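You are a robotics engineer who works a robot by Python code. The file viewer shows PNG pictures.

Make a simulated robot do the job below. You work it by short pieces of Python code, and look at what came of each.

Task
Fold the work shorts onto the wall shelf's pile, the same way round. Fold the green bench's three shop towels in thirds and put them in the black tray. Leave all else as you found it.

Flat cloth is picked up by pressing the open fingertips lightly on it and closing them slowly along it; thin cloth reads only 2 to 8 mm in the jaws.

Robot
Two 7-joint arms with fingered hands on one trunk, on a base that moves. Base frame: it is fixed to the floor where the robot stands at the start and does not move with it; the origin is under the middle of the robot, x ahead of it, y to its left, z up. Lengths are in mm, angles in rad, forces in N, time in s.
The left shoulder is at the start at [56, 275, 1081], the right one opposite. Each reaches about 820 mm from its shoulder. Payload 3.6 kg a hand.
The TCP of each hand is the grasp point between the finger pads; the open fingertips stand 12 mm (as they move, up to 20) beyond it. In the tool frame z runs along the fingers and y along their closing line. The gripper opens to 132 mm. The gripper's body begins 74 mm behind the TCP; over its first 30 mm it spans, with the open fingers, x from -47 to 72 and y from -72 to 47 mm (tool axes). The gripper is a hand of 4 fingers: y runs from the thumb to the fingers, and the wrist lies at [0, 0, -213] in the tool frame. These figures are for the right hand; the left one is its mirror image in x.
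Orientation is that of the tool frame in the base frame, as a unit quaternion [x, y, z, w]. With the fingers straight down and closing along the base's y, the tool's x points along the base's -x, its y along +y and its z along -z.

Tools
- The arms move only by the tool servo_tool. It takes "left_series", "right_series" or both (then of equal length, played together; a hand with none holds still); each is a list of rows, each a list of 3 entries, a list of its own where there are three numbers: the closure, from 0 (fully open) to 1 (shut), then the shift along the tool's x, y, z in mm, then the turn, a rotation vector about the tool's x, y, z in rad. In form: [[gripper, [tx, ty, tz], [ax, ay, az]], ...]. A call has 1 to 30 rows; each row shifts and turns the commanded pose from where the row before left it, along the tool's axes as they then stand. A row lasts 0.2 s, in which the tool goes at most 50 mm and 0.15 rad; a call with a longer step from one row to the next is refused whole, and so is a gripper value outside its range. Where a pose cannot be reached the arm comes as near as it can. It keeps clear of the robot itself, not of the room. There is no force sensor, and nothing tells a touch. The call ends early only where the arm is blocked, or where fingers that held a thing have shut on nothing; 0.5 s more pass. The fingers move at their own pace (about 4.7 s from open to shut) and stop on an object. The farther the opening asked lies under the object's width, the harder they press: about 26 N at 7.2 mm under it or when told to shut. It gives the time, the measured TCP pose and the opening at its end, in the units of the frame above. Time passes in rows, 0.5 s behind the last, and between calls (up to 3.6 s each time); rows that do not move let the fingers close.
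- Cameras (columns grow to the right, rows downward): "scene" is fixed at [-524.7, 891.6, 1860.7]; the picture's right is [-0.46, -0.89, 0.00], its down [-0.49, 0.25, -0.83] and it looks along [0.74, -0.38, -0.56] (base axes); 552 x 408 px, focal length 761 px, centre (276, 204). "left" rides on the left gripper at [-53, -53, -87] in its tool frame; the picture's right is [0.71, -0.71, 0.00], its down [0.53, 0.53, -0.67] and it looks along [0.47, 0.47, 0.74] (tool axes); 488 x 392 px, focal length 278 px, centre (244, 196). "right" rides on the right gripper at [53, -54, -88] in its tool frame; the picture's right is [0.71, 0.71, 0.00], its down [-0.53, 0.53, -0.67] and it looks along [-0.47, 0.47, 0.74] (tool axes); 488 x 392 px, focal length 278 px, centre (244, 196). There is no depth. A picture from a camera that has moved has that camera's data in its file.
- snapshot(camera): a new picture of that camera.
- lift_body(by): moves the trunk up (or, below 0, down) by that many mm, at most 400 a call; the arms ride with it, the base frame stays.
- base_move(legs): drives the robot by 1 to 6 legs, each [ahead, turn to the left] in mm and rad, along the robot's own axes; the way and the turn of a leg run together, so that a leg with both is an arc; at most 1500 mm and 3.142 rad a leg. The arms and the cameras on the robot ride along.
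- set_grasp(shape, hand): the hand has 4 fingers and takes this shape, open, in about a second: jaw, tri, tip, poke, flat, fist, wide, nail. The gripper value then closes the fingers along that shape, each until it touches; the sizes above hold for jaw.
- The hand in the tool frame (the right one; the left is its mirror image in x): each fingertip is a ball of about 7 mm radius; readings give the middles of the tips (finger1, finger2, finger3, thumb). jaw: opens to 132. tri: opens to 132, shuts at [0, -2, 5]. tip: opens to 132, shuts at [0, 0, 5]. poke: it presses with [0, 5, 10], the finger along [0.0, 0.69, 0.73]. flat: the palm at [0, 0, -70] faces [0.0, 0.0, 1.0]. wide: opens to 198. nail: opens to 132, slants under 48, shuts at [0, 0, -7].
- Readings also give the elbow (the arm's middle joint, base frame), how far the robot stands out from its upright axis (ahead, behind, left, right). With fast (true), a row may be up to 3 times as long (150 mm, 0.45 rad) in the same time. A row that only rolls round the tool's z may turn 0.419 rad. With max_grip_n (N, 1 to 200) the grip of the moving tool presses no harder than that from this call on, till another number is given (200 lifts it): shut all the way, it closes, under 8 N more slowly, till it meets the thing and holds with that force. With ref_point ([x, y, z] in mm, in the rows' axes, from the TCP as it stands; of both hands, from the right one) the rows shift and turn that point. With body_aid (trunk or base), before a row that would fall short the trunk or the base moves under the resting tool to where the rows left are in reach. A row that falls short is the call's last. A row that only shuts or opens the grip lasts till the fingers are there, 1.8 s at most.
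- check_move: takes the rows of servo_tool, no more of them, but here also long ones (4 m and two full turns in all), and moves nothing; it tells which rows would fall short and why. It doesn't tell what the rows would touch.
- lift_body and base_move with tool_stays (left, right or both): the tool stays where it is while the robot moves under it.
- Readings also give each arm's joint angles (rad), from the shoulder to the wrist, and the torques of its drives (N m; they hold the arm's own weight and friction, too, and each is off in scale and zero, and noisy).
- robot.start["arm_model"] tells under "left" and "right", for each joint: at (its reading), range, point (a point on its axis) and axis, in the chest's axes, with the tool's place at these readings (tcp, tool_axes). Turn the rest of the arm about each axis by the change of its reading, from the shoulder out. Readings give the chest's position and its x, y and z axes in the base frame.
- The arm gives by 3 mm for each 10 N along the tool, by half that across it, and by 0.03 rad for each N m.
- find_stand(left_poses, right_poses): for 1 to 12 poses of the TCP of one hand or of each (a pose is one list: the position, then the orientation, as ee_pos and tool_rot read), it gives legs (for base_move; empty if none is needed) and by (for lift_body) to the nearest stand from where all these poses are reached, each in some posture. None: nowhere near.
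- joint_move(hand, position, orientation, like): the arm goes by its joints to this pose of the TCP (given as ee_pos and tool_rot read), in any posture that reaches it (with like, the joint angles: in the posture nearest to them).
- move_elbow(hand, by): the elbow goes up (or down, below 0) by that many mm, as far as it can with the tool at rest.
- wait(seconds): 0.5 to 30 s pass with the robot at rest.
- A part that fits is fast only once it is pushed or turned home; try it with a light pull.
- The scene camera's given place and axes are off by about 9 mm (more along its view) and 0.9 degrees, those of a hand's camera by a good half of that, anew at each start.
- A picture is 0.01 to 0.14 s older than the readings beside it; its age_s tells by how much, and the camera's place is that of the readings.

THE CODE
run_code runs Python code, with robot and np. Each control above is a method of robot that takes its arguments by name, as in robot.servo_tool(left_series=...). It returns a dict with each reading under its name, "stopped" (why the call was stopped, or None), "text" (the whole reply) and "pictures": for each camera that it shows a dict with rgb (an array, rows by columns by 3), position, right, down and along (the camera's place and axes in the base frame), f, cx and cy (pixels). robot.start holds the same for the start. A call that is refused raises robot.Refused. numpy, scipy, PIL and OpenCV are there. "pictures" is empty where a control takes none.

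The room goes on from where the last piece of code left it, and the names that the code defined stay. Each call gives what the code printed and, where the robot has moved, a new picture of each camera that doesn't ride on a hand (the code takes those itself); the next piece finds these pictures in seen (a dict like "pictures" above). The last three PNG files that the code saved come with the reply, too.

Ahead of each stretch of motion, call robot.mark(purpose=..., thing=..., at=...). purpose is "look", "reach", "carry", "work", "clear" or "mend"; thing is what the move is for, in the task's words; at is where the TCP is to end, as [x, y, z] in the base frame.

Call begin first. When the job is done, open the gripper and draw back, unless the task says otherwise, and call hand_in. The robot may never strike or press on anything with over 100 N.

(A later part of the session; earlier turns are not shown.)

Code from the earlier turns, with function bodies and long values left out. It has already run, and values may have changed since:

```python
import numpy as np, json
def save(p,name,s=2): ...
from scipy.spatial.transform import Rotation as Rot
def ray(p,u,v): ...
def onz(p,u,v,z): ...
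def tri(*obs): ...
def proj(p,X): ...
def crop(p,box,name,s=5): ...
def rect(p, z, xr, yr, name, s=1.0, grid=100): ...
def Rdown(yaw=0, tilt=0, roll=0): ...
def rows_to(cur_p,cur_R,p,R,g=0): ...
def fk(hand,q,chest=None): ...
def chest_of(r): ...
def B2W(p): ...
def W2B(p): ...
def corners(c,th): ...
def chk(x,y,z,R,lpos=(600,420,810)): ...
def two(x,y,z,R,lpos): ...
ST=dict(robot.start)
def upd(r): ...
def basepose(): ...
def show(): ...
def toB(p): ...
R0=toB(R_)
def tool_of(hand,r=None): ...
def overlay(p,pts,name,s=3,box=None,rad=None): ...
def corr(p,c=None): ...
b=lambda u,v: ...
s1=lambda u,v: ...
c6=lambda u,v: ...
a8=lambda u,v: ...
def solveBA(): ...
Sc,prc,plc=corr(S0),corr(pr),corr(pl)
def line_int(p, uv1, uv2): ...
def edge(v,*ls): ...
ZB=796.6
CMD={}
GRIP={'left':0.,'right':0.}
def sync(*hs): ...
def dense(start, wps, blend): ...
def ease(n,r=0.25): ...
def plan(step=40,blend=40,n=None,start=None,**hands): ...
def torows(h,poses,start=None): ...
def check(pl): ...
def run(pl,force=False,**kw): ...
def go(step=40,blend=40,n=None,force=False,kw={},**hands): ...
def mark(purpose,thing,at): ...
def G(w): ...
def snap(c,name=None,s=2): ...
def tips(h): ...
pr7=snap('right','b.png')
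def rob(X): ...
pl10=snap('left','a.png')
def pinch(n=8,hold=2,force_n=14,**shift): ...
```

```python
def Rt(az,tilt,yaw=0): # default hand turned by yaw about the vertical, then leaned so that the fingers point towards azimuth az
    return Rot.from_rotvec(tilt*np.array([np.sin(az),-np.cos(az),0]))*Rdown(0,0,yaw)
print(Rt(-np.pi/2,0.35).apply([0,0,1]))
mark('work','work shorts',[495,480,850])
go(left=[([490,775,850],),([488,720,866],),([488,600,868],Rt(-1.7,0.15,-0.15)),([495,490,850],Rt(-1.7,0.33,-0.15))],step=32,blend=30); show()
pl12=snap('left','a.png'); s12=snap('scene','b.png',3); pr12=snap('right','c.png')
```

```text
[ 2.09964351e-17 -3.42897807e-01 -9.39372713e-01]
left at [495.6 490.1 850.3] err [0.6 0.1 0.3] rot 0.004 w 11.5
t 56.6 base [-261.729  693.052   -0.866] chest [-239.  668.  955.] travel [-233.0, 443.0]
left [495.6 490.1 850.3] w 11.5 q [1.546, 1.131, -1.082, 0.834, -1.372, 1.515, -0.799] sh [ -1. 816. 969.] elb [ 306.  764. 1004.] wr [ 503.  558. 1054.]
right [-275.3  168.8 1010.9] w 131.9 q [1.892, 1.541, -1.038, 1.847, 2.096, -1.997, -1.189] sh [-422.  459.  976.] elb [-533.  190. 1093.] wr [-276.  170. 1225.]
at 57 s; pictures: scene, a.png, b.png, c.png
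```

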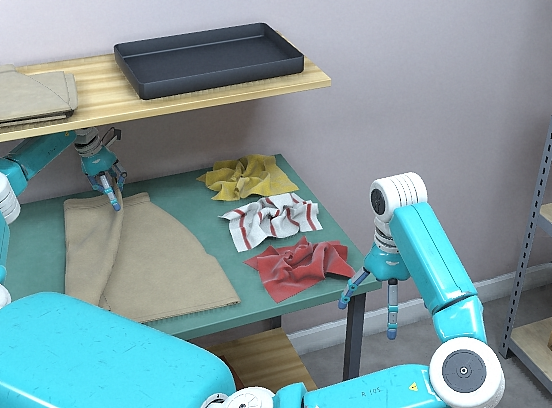

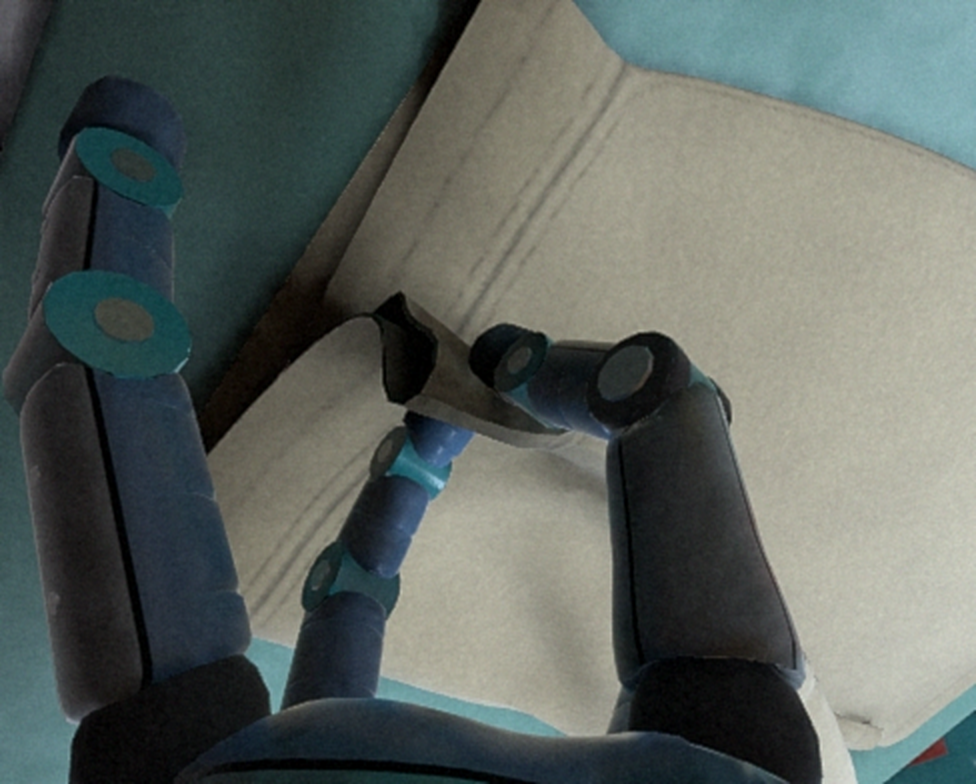

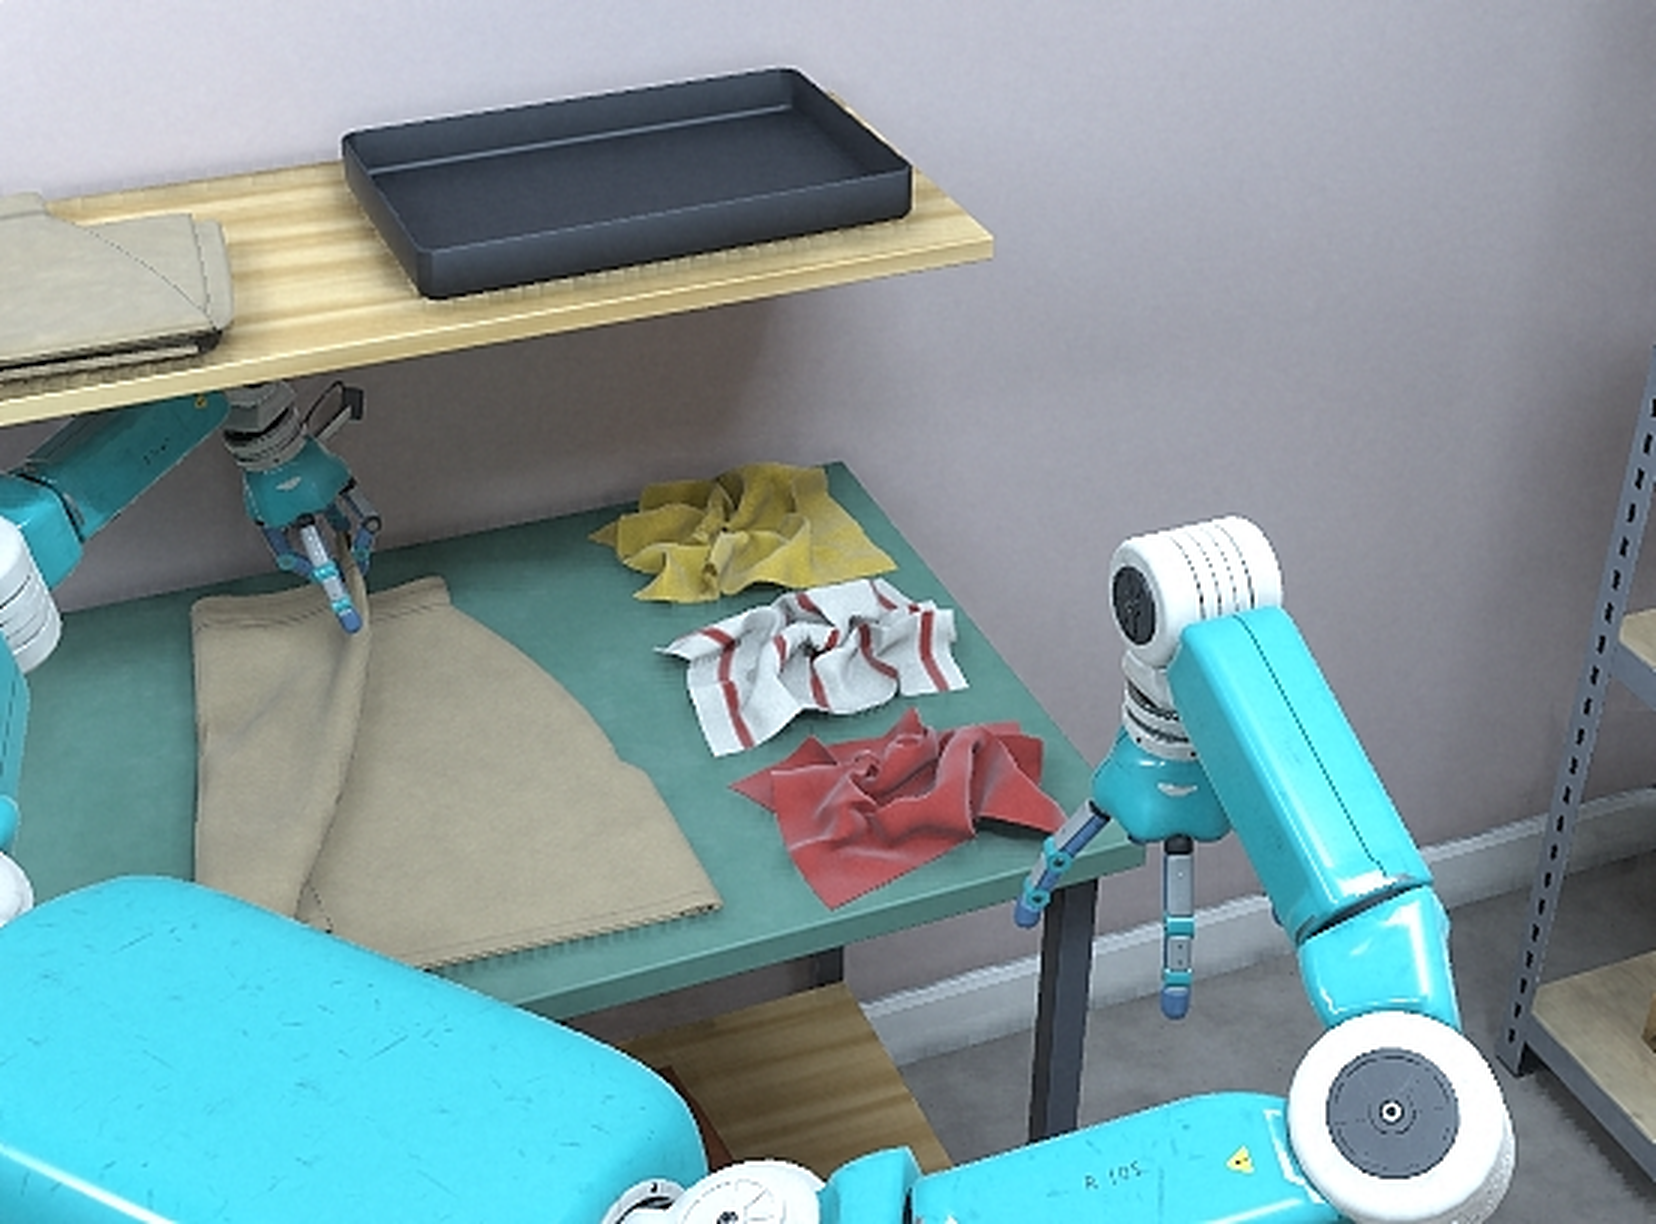

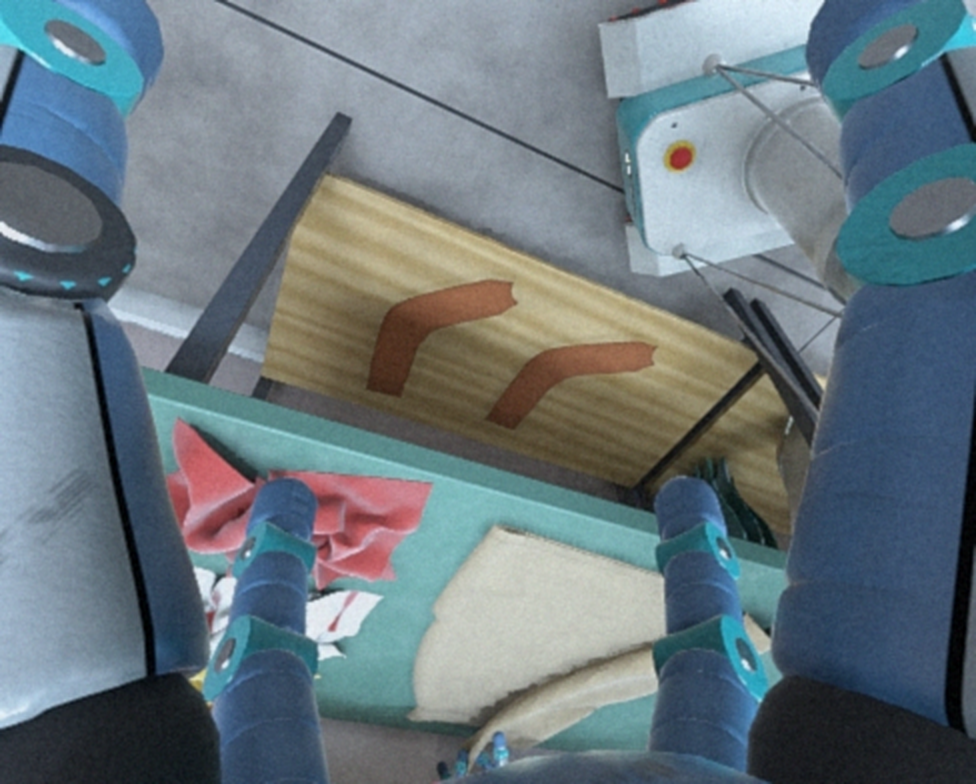

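```python
rect(s12,ZB+8,(-50,650),(250,850),'a.png',2)
rect(pl12,ZB+8,(250,620),(350,750),'b.png',3,grid=50)
crop(s12,(50,165,190,325),'c.png',8)
```

```text
at 57 s; pictures: a.png, b.png, c.png
```

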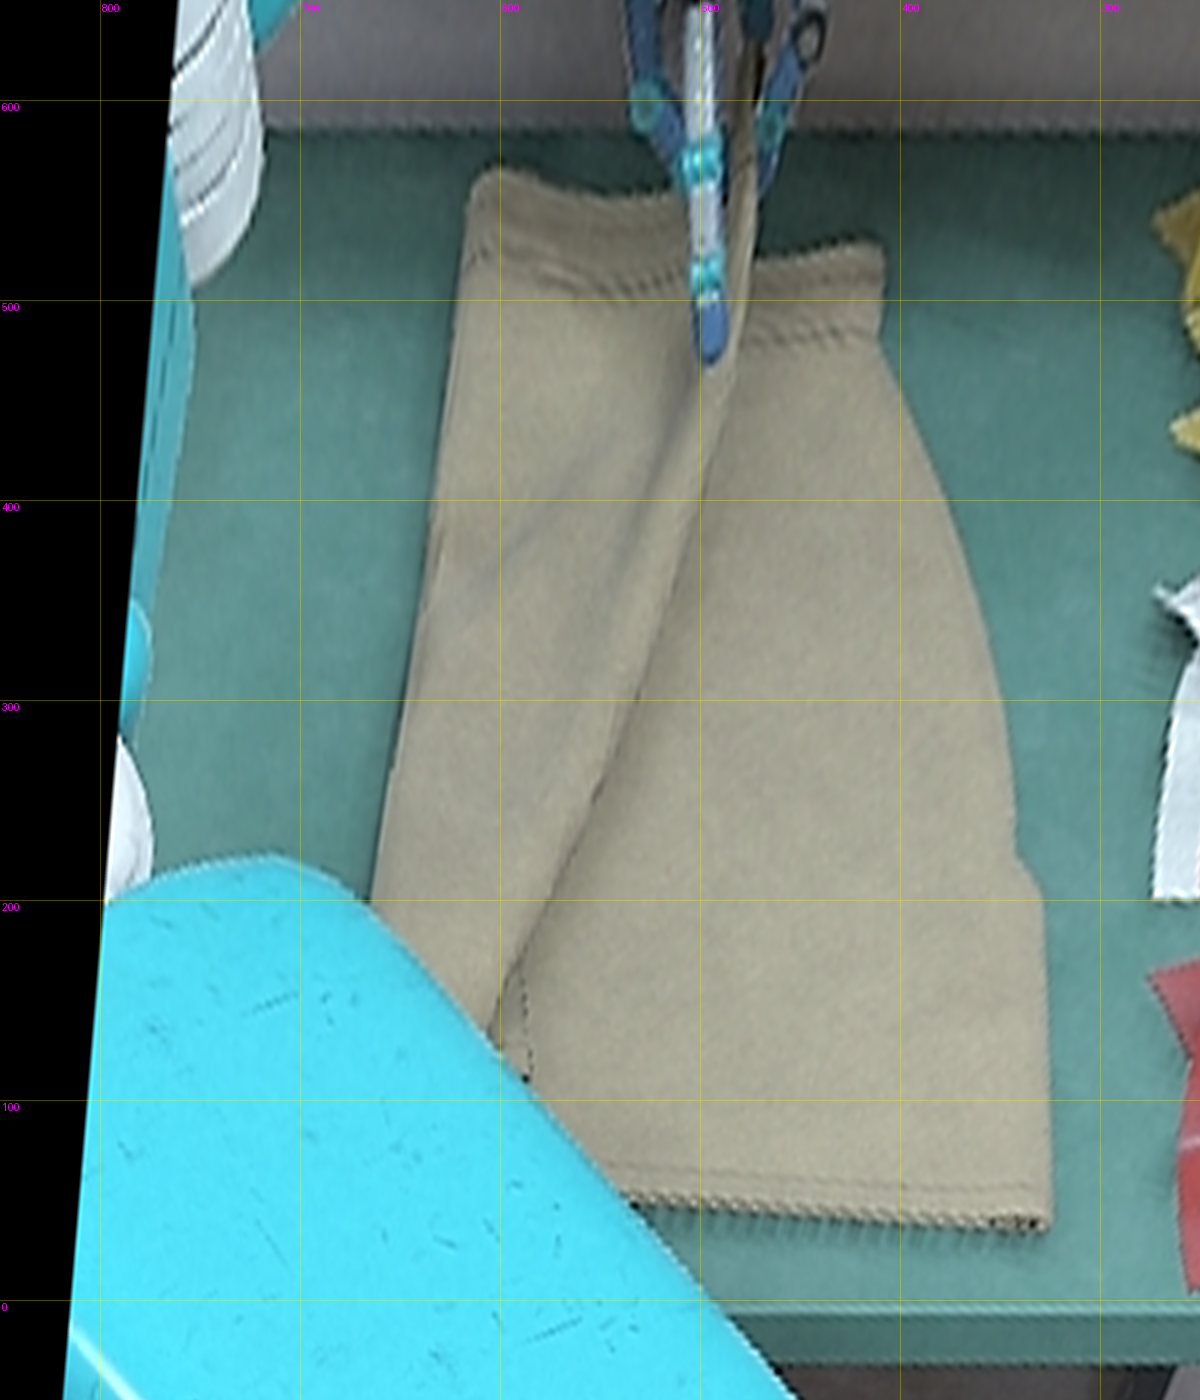

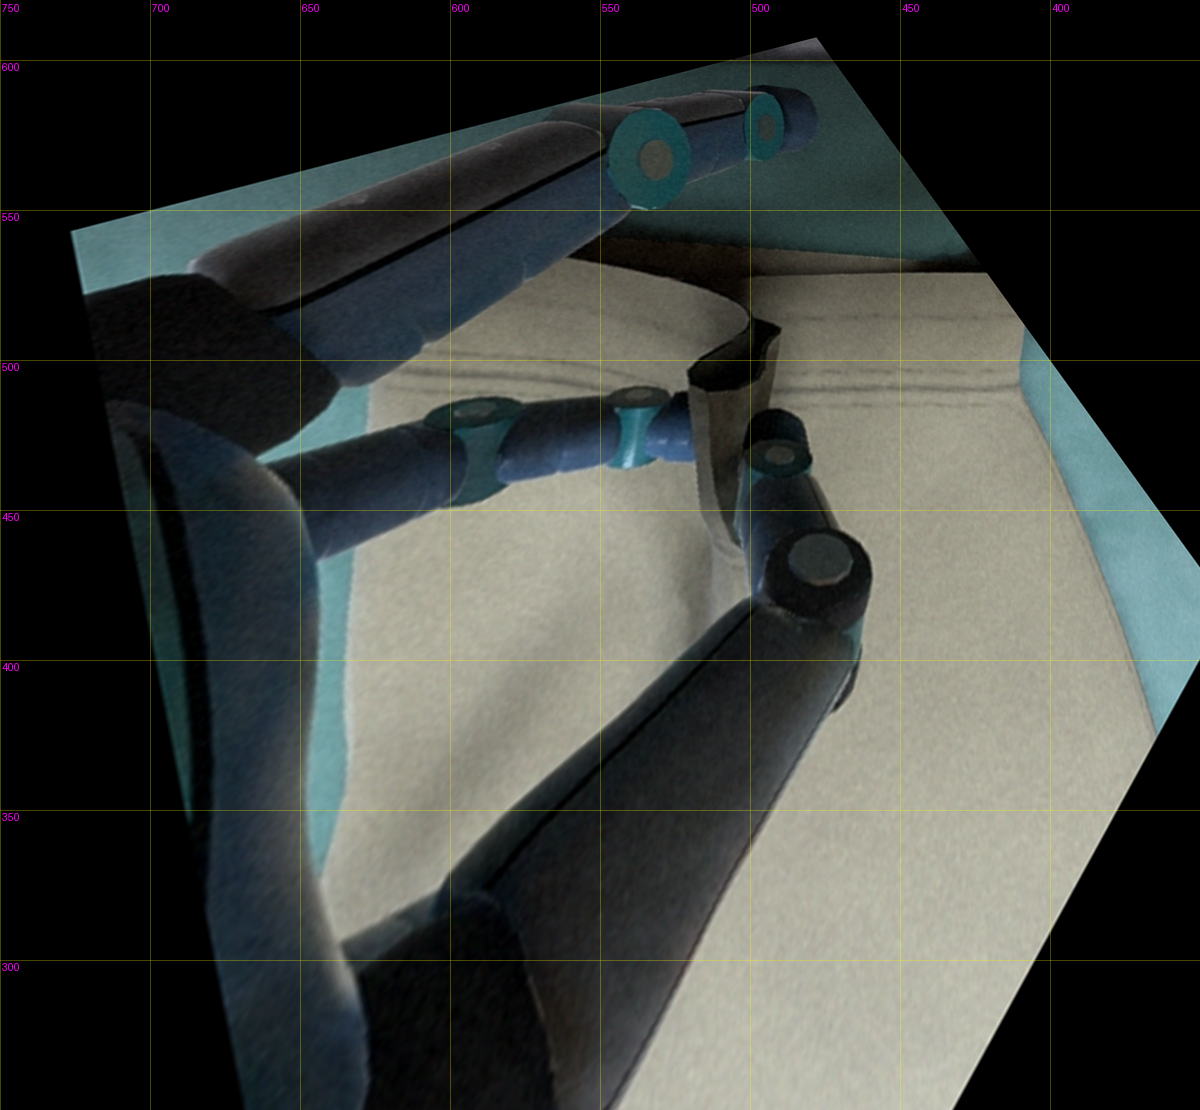

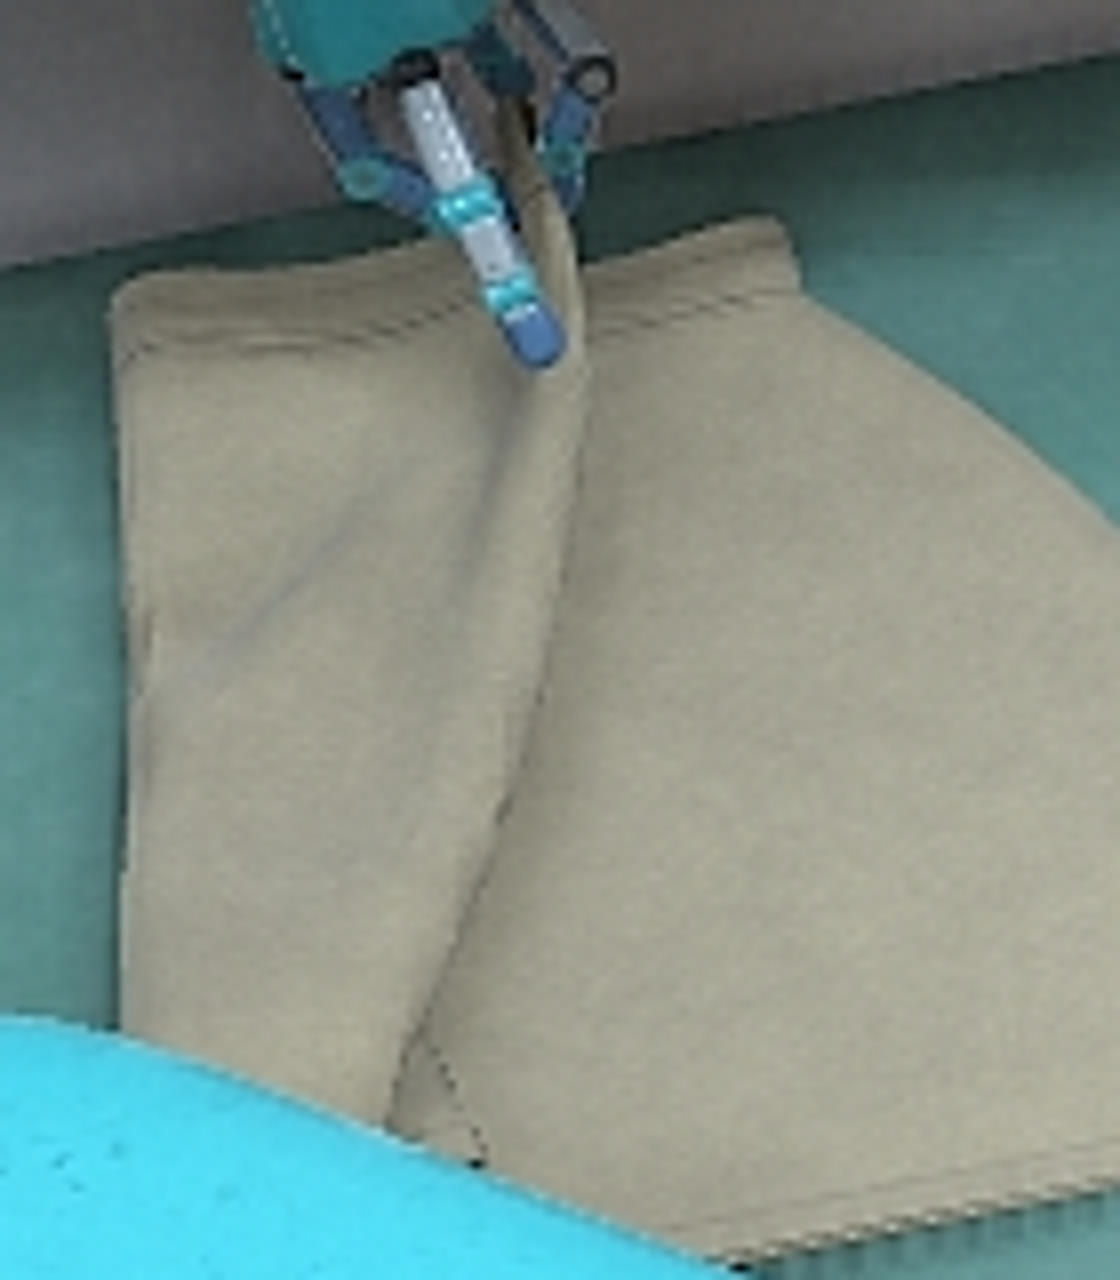

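```python
mark('work','work shorts',[503,468,905])
go(left=[([503,468,905],Rt(-1.7,0.65,-0.15))],step=22); show()
pl13=snap('left','a.png'); s13=snap('scene'); crop(s13,(50,145,250,335),'b.png',6); pr13=snap('right'); crop(pr13,(190,250,400,392),'c.png',7)
```

```text
left at [503.3 468.8 905.6] err [0.3 0.8 0.6] rot 0.003 w 11.5
t 58.4 base [-261.729  693.052   -0.864] chest [-239.  668.  955.] travel [-233.0, 443.0]
left [503.3 468.8 905.6] w 11.5 q [1.51, 1.178, -0.929, 0.806, -1.211, 1.408, -0.871] sh [ -1. 816. 969.] elb [ 309.  782. 1005.] wr [ 520.  597. 1077.]
right [-275.1  168.9 1010.8] w 131.9 q [1.892, 1.541, -1.038, 1.847, 2.096, -1.997, -1.189] sh [-421.  459.  976.] elb [-532.  190. 1093.] wr [-276.  170. 1225.]
at 59 s; pictures: scene, a.png, b.png, c.png
```

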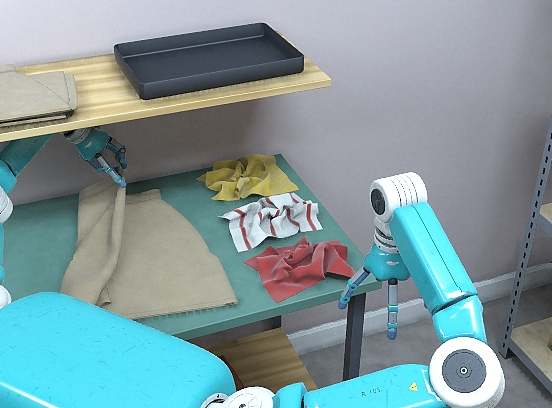

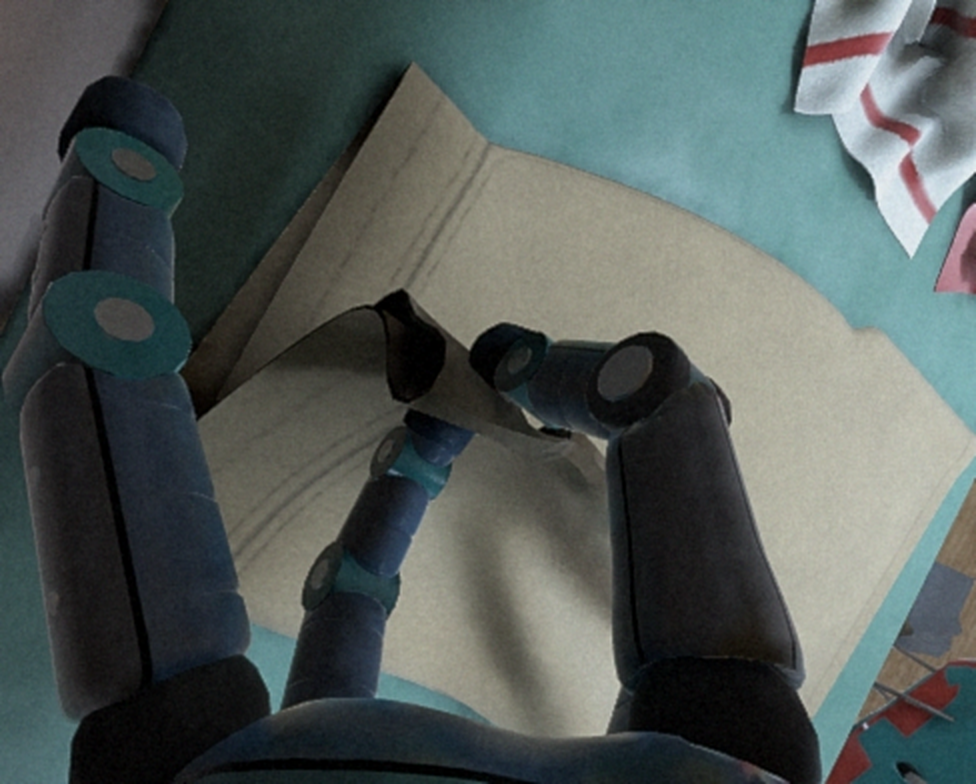

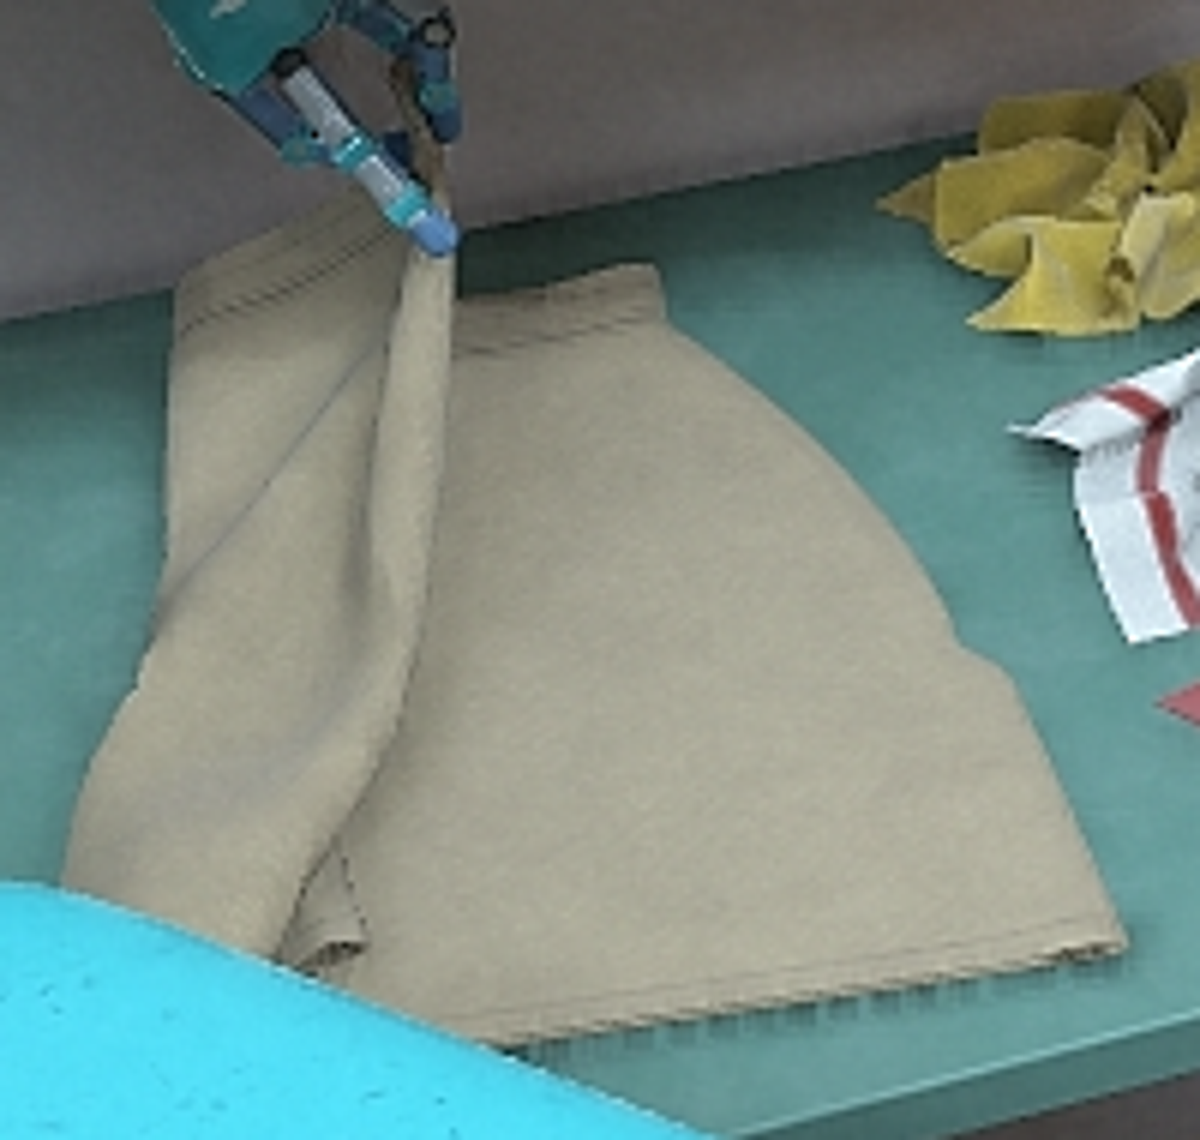

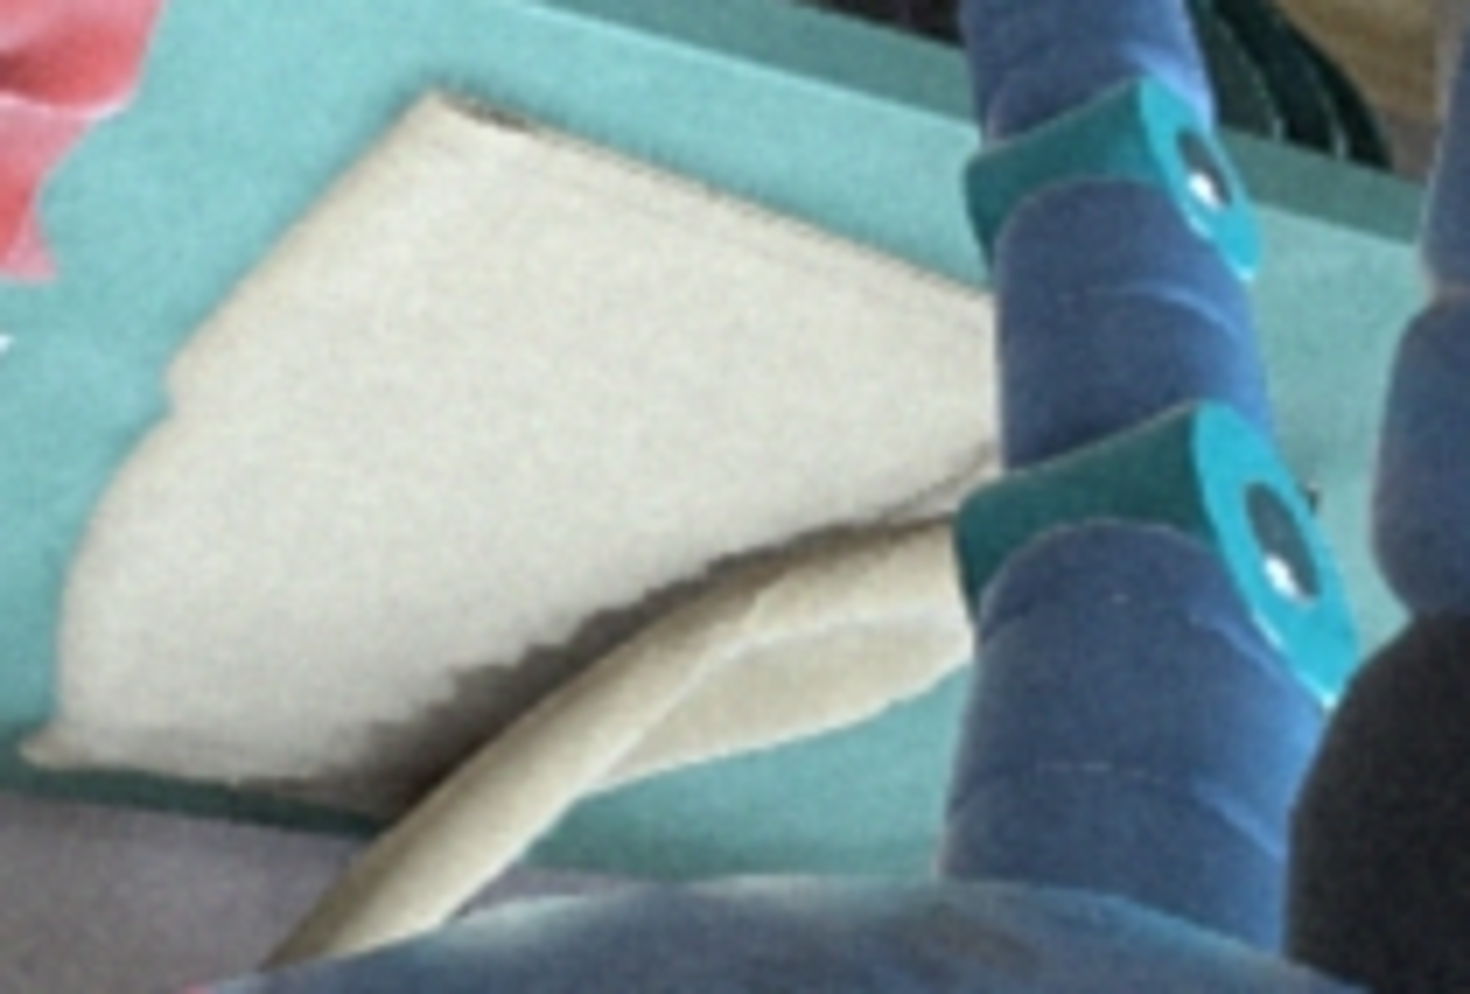

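```python
print('lower shelf',[onz(pr13,a/2,b/2,160).round() for a,b in[(332,175),(560,262),(758,343)]])
print('lower shelf z',tri((pr13,264/2,375/2),(Sc,845/3,983/3)),tri((pr13,332/2,175/2),(corr(R0),527/2,140/2)))
for z in (60,100,160,200): print(z,[(onz(pr13,a/2,b/2,z).round()[:2],rob(onz(pr13,a/2,b/2,z)).round()[:2]) for a,b in[(633,273),(660,275),(600,25)]])
c=lambda u,v:(50+u/6,145+v/6)
for n,uv in dict(Hc=(366,945),Hc2=(340,850),Hc3=(300,972),rhem=(1128,943),rwaist=(665,322),notch=(958,642)).items(): print(n,onz(s13,*c(*uv),ZB+10).round())
print('rwaist',onz(pl13,413/2,62/2,ZB+8).round(),onz(pl13,490/2,143/2,ZB+6).round())
rect(s13,ZB+8,(-50,650),(250,850),'a.png',2)
```

```text
lower shelf [array([ 87.,  53., 160.]), array([ 73., 478., 160.]), array([ 68., 948., 160.])]
lower shelf z (array([540.6,  27.3, 194.1]), [1.7, 1.7]) (array([ 89.3,  42.8, 130.5]), [13.0, 13.0])
60 [(array([ 76., 666.]), array([240., 240.])), (array([ 57., 721.]), array([186., 260.])), (array([-270.,  370.]), array([ 240., -216.]))]
100 [(array([ 60., 646.]), array([245., 214.])), (array([ 42., 698.]), array([193., 234.])), (array([-273.,  361.]), array([ 246., -224.]))]
160 [(array([ 36., 616.]), array([253., 176.])), (array([ 19., 665.]), array([204., 195.])), (array([-276.,  348.]), array([ 253., -235.]))]
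200 [(array([ 21., 595.]), array([258., 151.])), (array([  4., 642.]), array([211., 169.])), (array([-279.,  339.]), array([ 258., -243.]))]
Hc [132. 580. 807.]
Hc2 [187. 578. 807.]
Hc3 [126. 604. 807.]
rhem [ 36. 331. 807.]
rwaist [480. 384. 807.]
notch [223. 335. 807.]
rwaist [534. 376. 805.] [495. 381. 803.]
at 59 s; pictures: a.png
```

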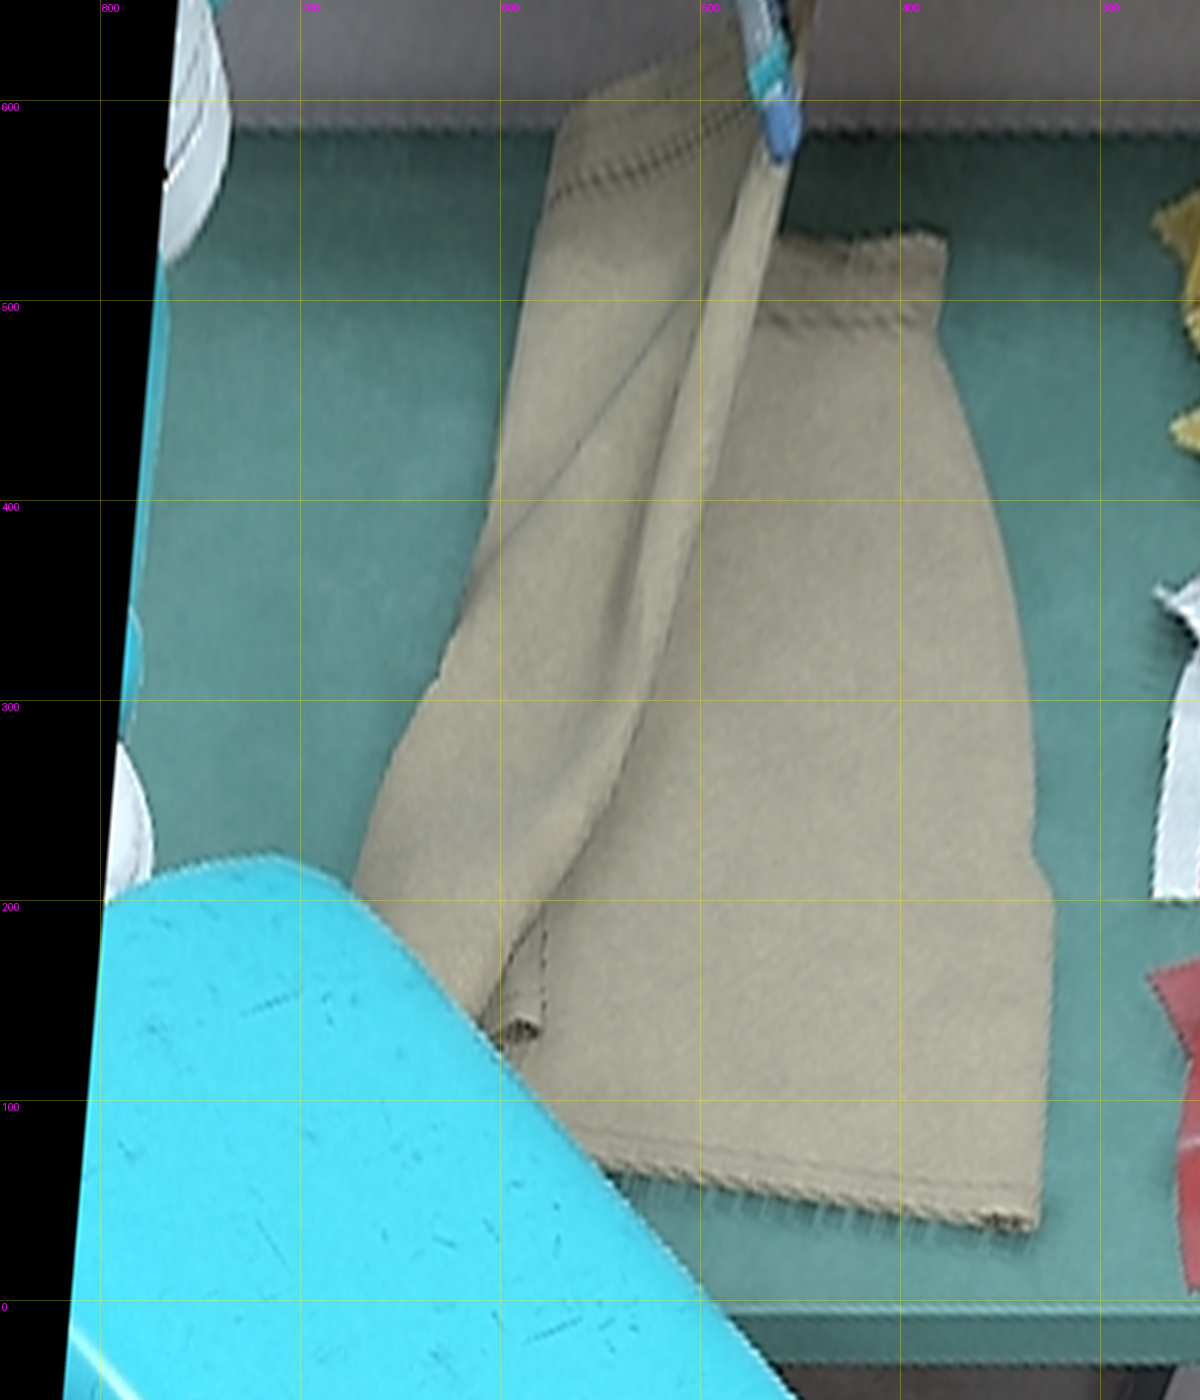

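```python
def Ry(yaw,tilt): # hand turned by yaw; leaned within its pinch plane, fingers towards the thumb's side (tilt>0) or the other way
    return Rt(yaw-np.pi/2,tilt,yaw)
def parts(h,p,R):
    s=-1 if h=='left' else 1
    return dict(wrist=(p+R.apply([0,0,-213])).round(),cam=(p+R.apply([s*60,-60,-95])).round(),f1=(p+R.apply([80,0,3])).round(),f3=(p+R.apply([-80,0,3])).round())
T=np.array([503,565,945.]);R=Ry(0.45,0.9); print(parts('left',T,R))
mark('mend','work shorts',T)
go(left=[(T,R)],step=28); show()
u,v,h=basepose()
upd(robot.base_move(legs=[[-10,-0.51-h]],tool_stays='left')); sync(); show()
s14=snap('scene'); crop(s14,(30,145,250,335),'b.png',6); pr14=snap('right','c.png'); pl14=snap('left','a.png')
```

```text
{'wrist': array([ 430.,  715., 1077.]), 'cam': array([ 541.,  625., 1051.]), 'f1': array([432., 528., 943.]), 'f3': array([576., 598., 943.])}
left at [503.1 566.1 944.5] err [ 0.1  1.1 -0.5] rot 0.006 w 11.5
t 60.9 base [-261.729  693.052   -0.864] chest [-239.  669.  955.] travel [-233.0, 443.0]
left [503.1 566.1 944.5] w 11.5 q [1.18, 1.763, -0.871, 1.611, -1.272, 0.778, -0.065] sh [ -1. 819. 963.] elb [ 270.  956. 1040.] wr [ 431.  717. 1079.]
right [-275.1  169.  1010.9] w 131.9 q [1.892, 1.541, -1.038, 1.847, 2.096, -1.997, -1.189] sh [-422.  459.  976.] elb [-532.  190. 1093.] wr [-276.  170. 1225.]
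t 64.8 base [-2.75294e+02  6.81209e+02 -5.16000e-01] chest [-247.  665.  956.] travel [-234.0, 442.0]
left [505.3 563.1 945.2] w 11.5 q [1.56, 1.028, -0.956, 1.073, -1.429, 0.977, -0.26] sh [-74. 885. 971.] elb [ 236.  912. 1001.] wr [ 433.  714. 1080.]
right [ -99.6  201.5 1010.9] w 131.9 q [1.899, 1.494, -1.026, 1.862, 2.11, -1.988, -1.121] sh [-347.  405.  977.] elb [-344.  115. 1096.] wr [-100.  201. 1226.]
at 65 s; pictures: scene, b.png, c.png, a.png
```

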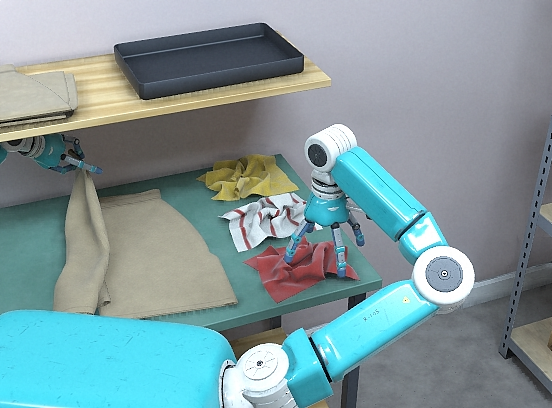

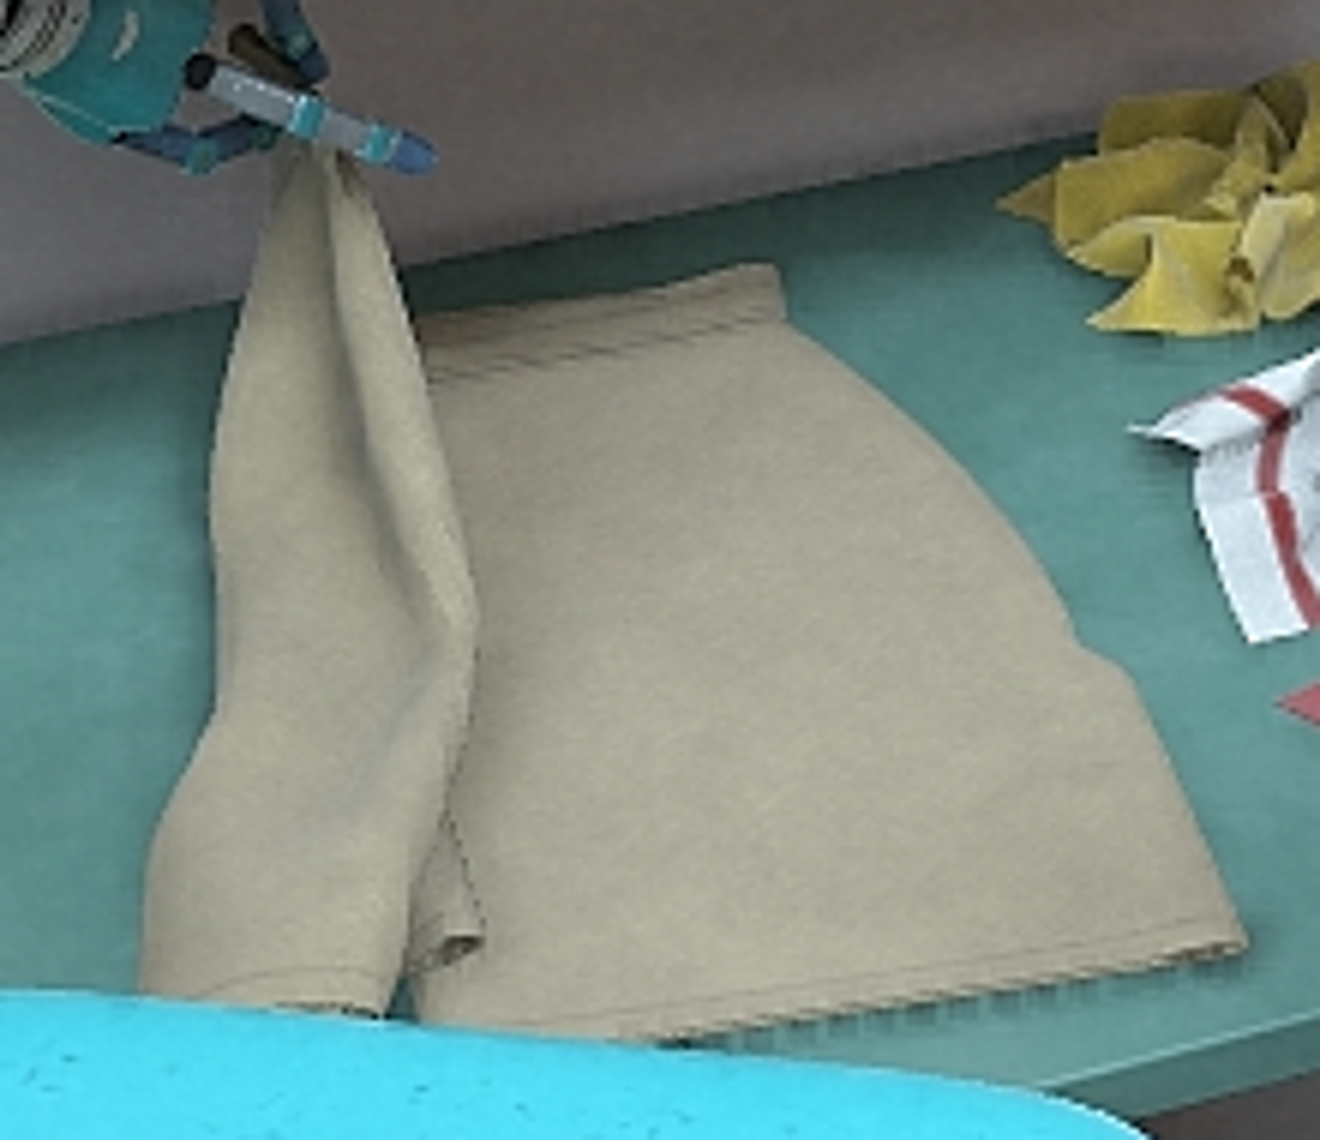

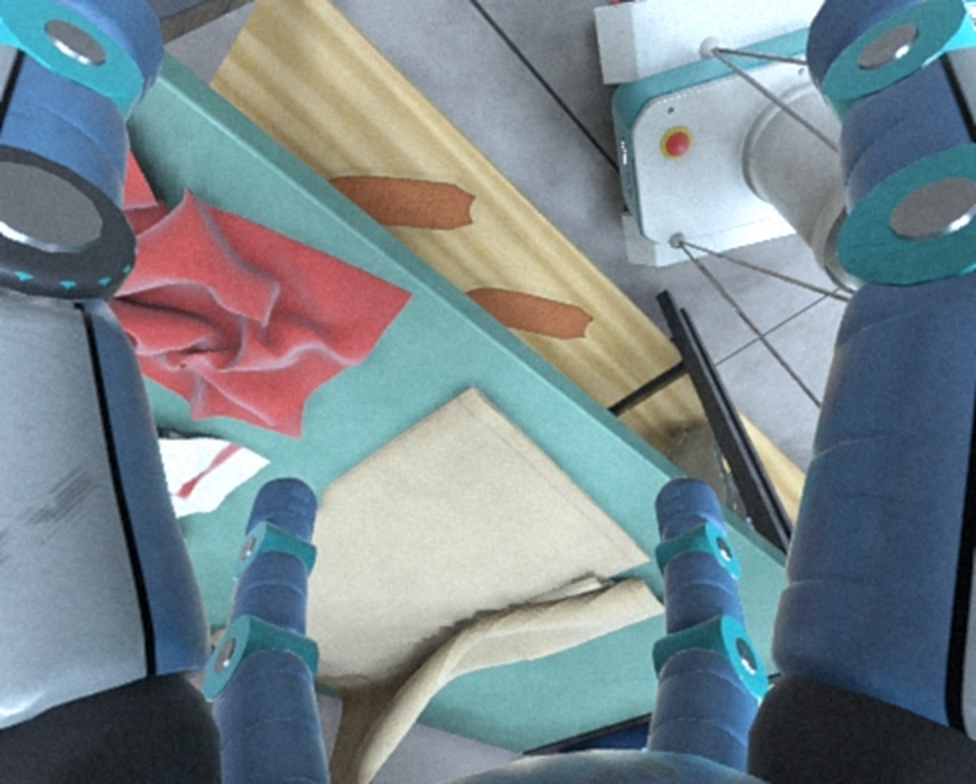

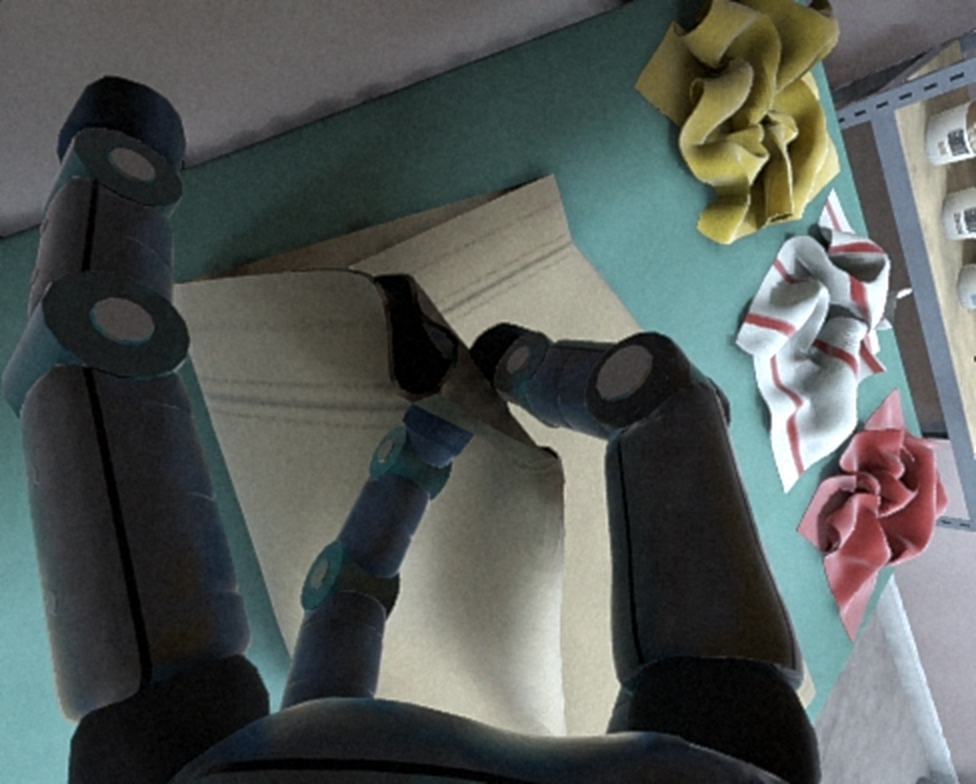

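```python
T=np.array([125,565,868.])
pl=plan(right=[([20,400,930],Ry(0.15,0),G(60)),(T,Ry(0,-0.1),G(30))],step=45,blend=80)
print(check(pl))
mark('mend','work shorts',T)
upd(robot.set_grasp(shape='tip',hand='right'))
run(pl); show()
pr15=snap('right','a.png',3)
```

```text
every row is in reach
right at [125.2 565.3 868.1] err [0.2 0.3 0.1] rot 0.002 w 28.3
t 68.9 base [-2.75294e+02  6.81209e+02 -5.16000e-01] chest [-247.  665.  956.] travel [-234.0, 442.0]
left [505.1 563.1 944.9] w 11.5 q [1.56, 1.028, -0.956, 1.075, -1.431, 0.976, -0.258] sh [-74. 885. 970.] elb [ 236.  912. 1001.] wr [ 432.  714. 1079.]
right [125.2 565.3 868.1] w 28.3 q [2.039, 0.309, -1.309, 1.374, 1.925, -1.503, -0.588] sh [-347.  406.  979.] elb [ -59.  321. 1069.] wr [ 124.  545. 1082.]
at 69 s; pictures: scene, a.png
```

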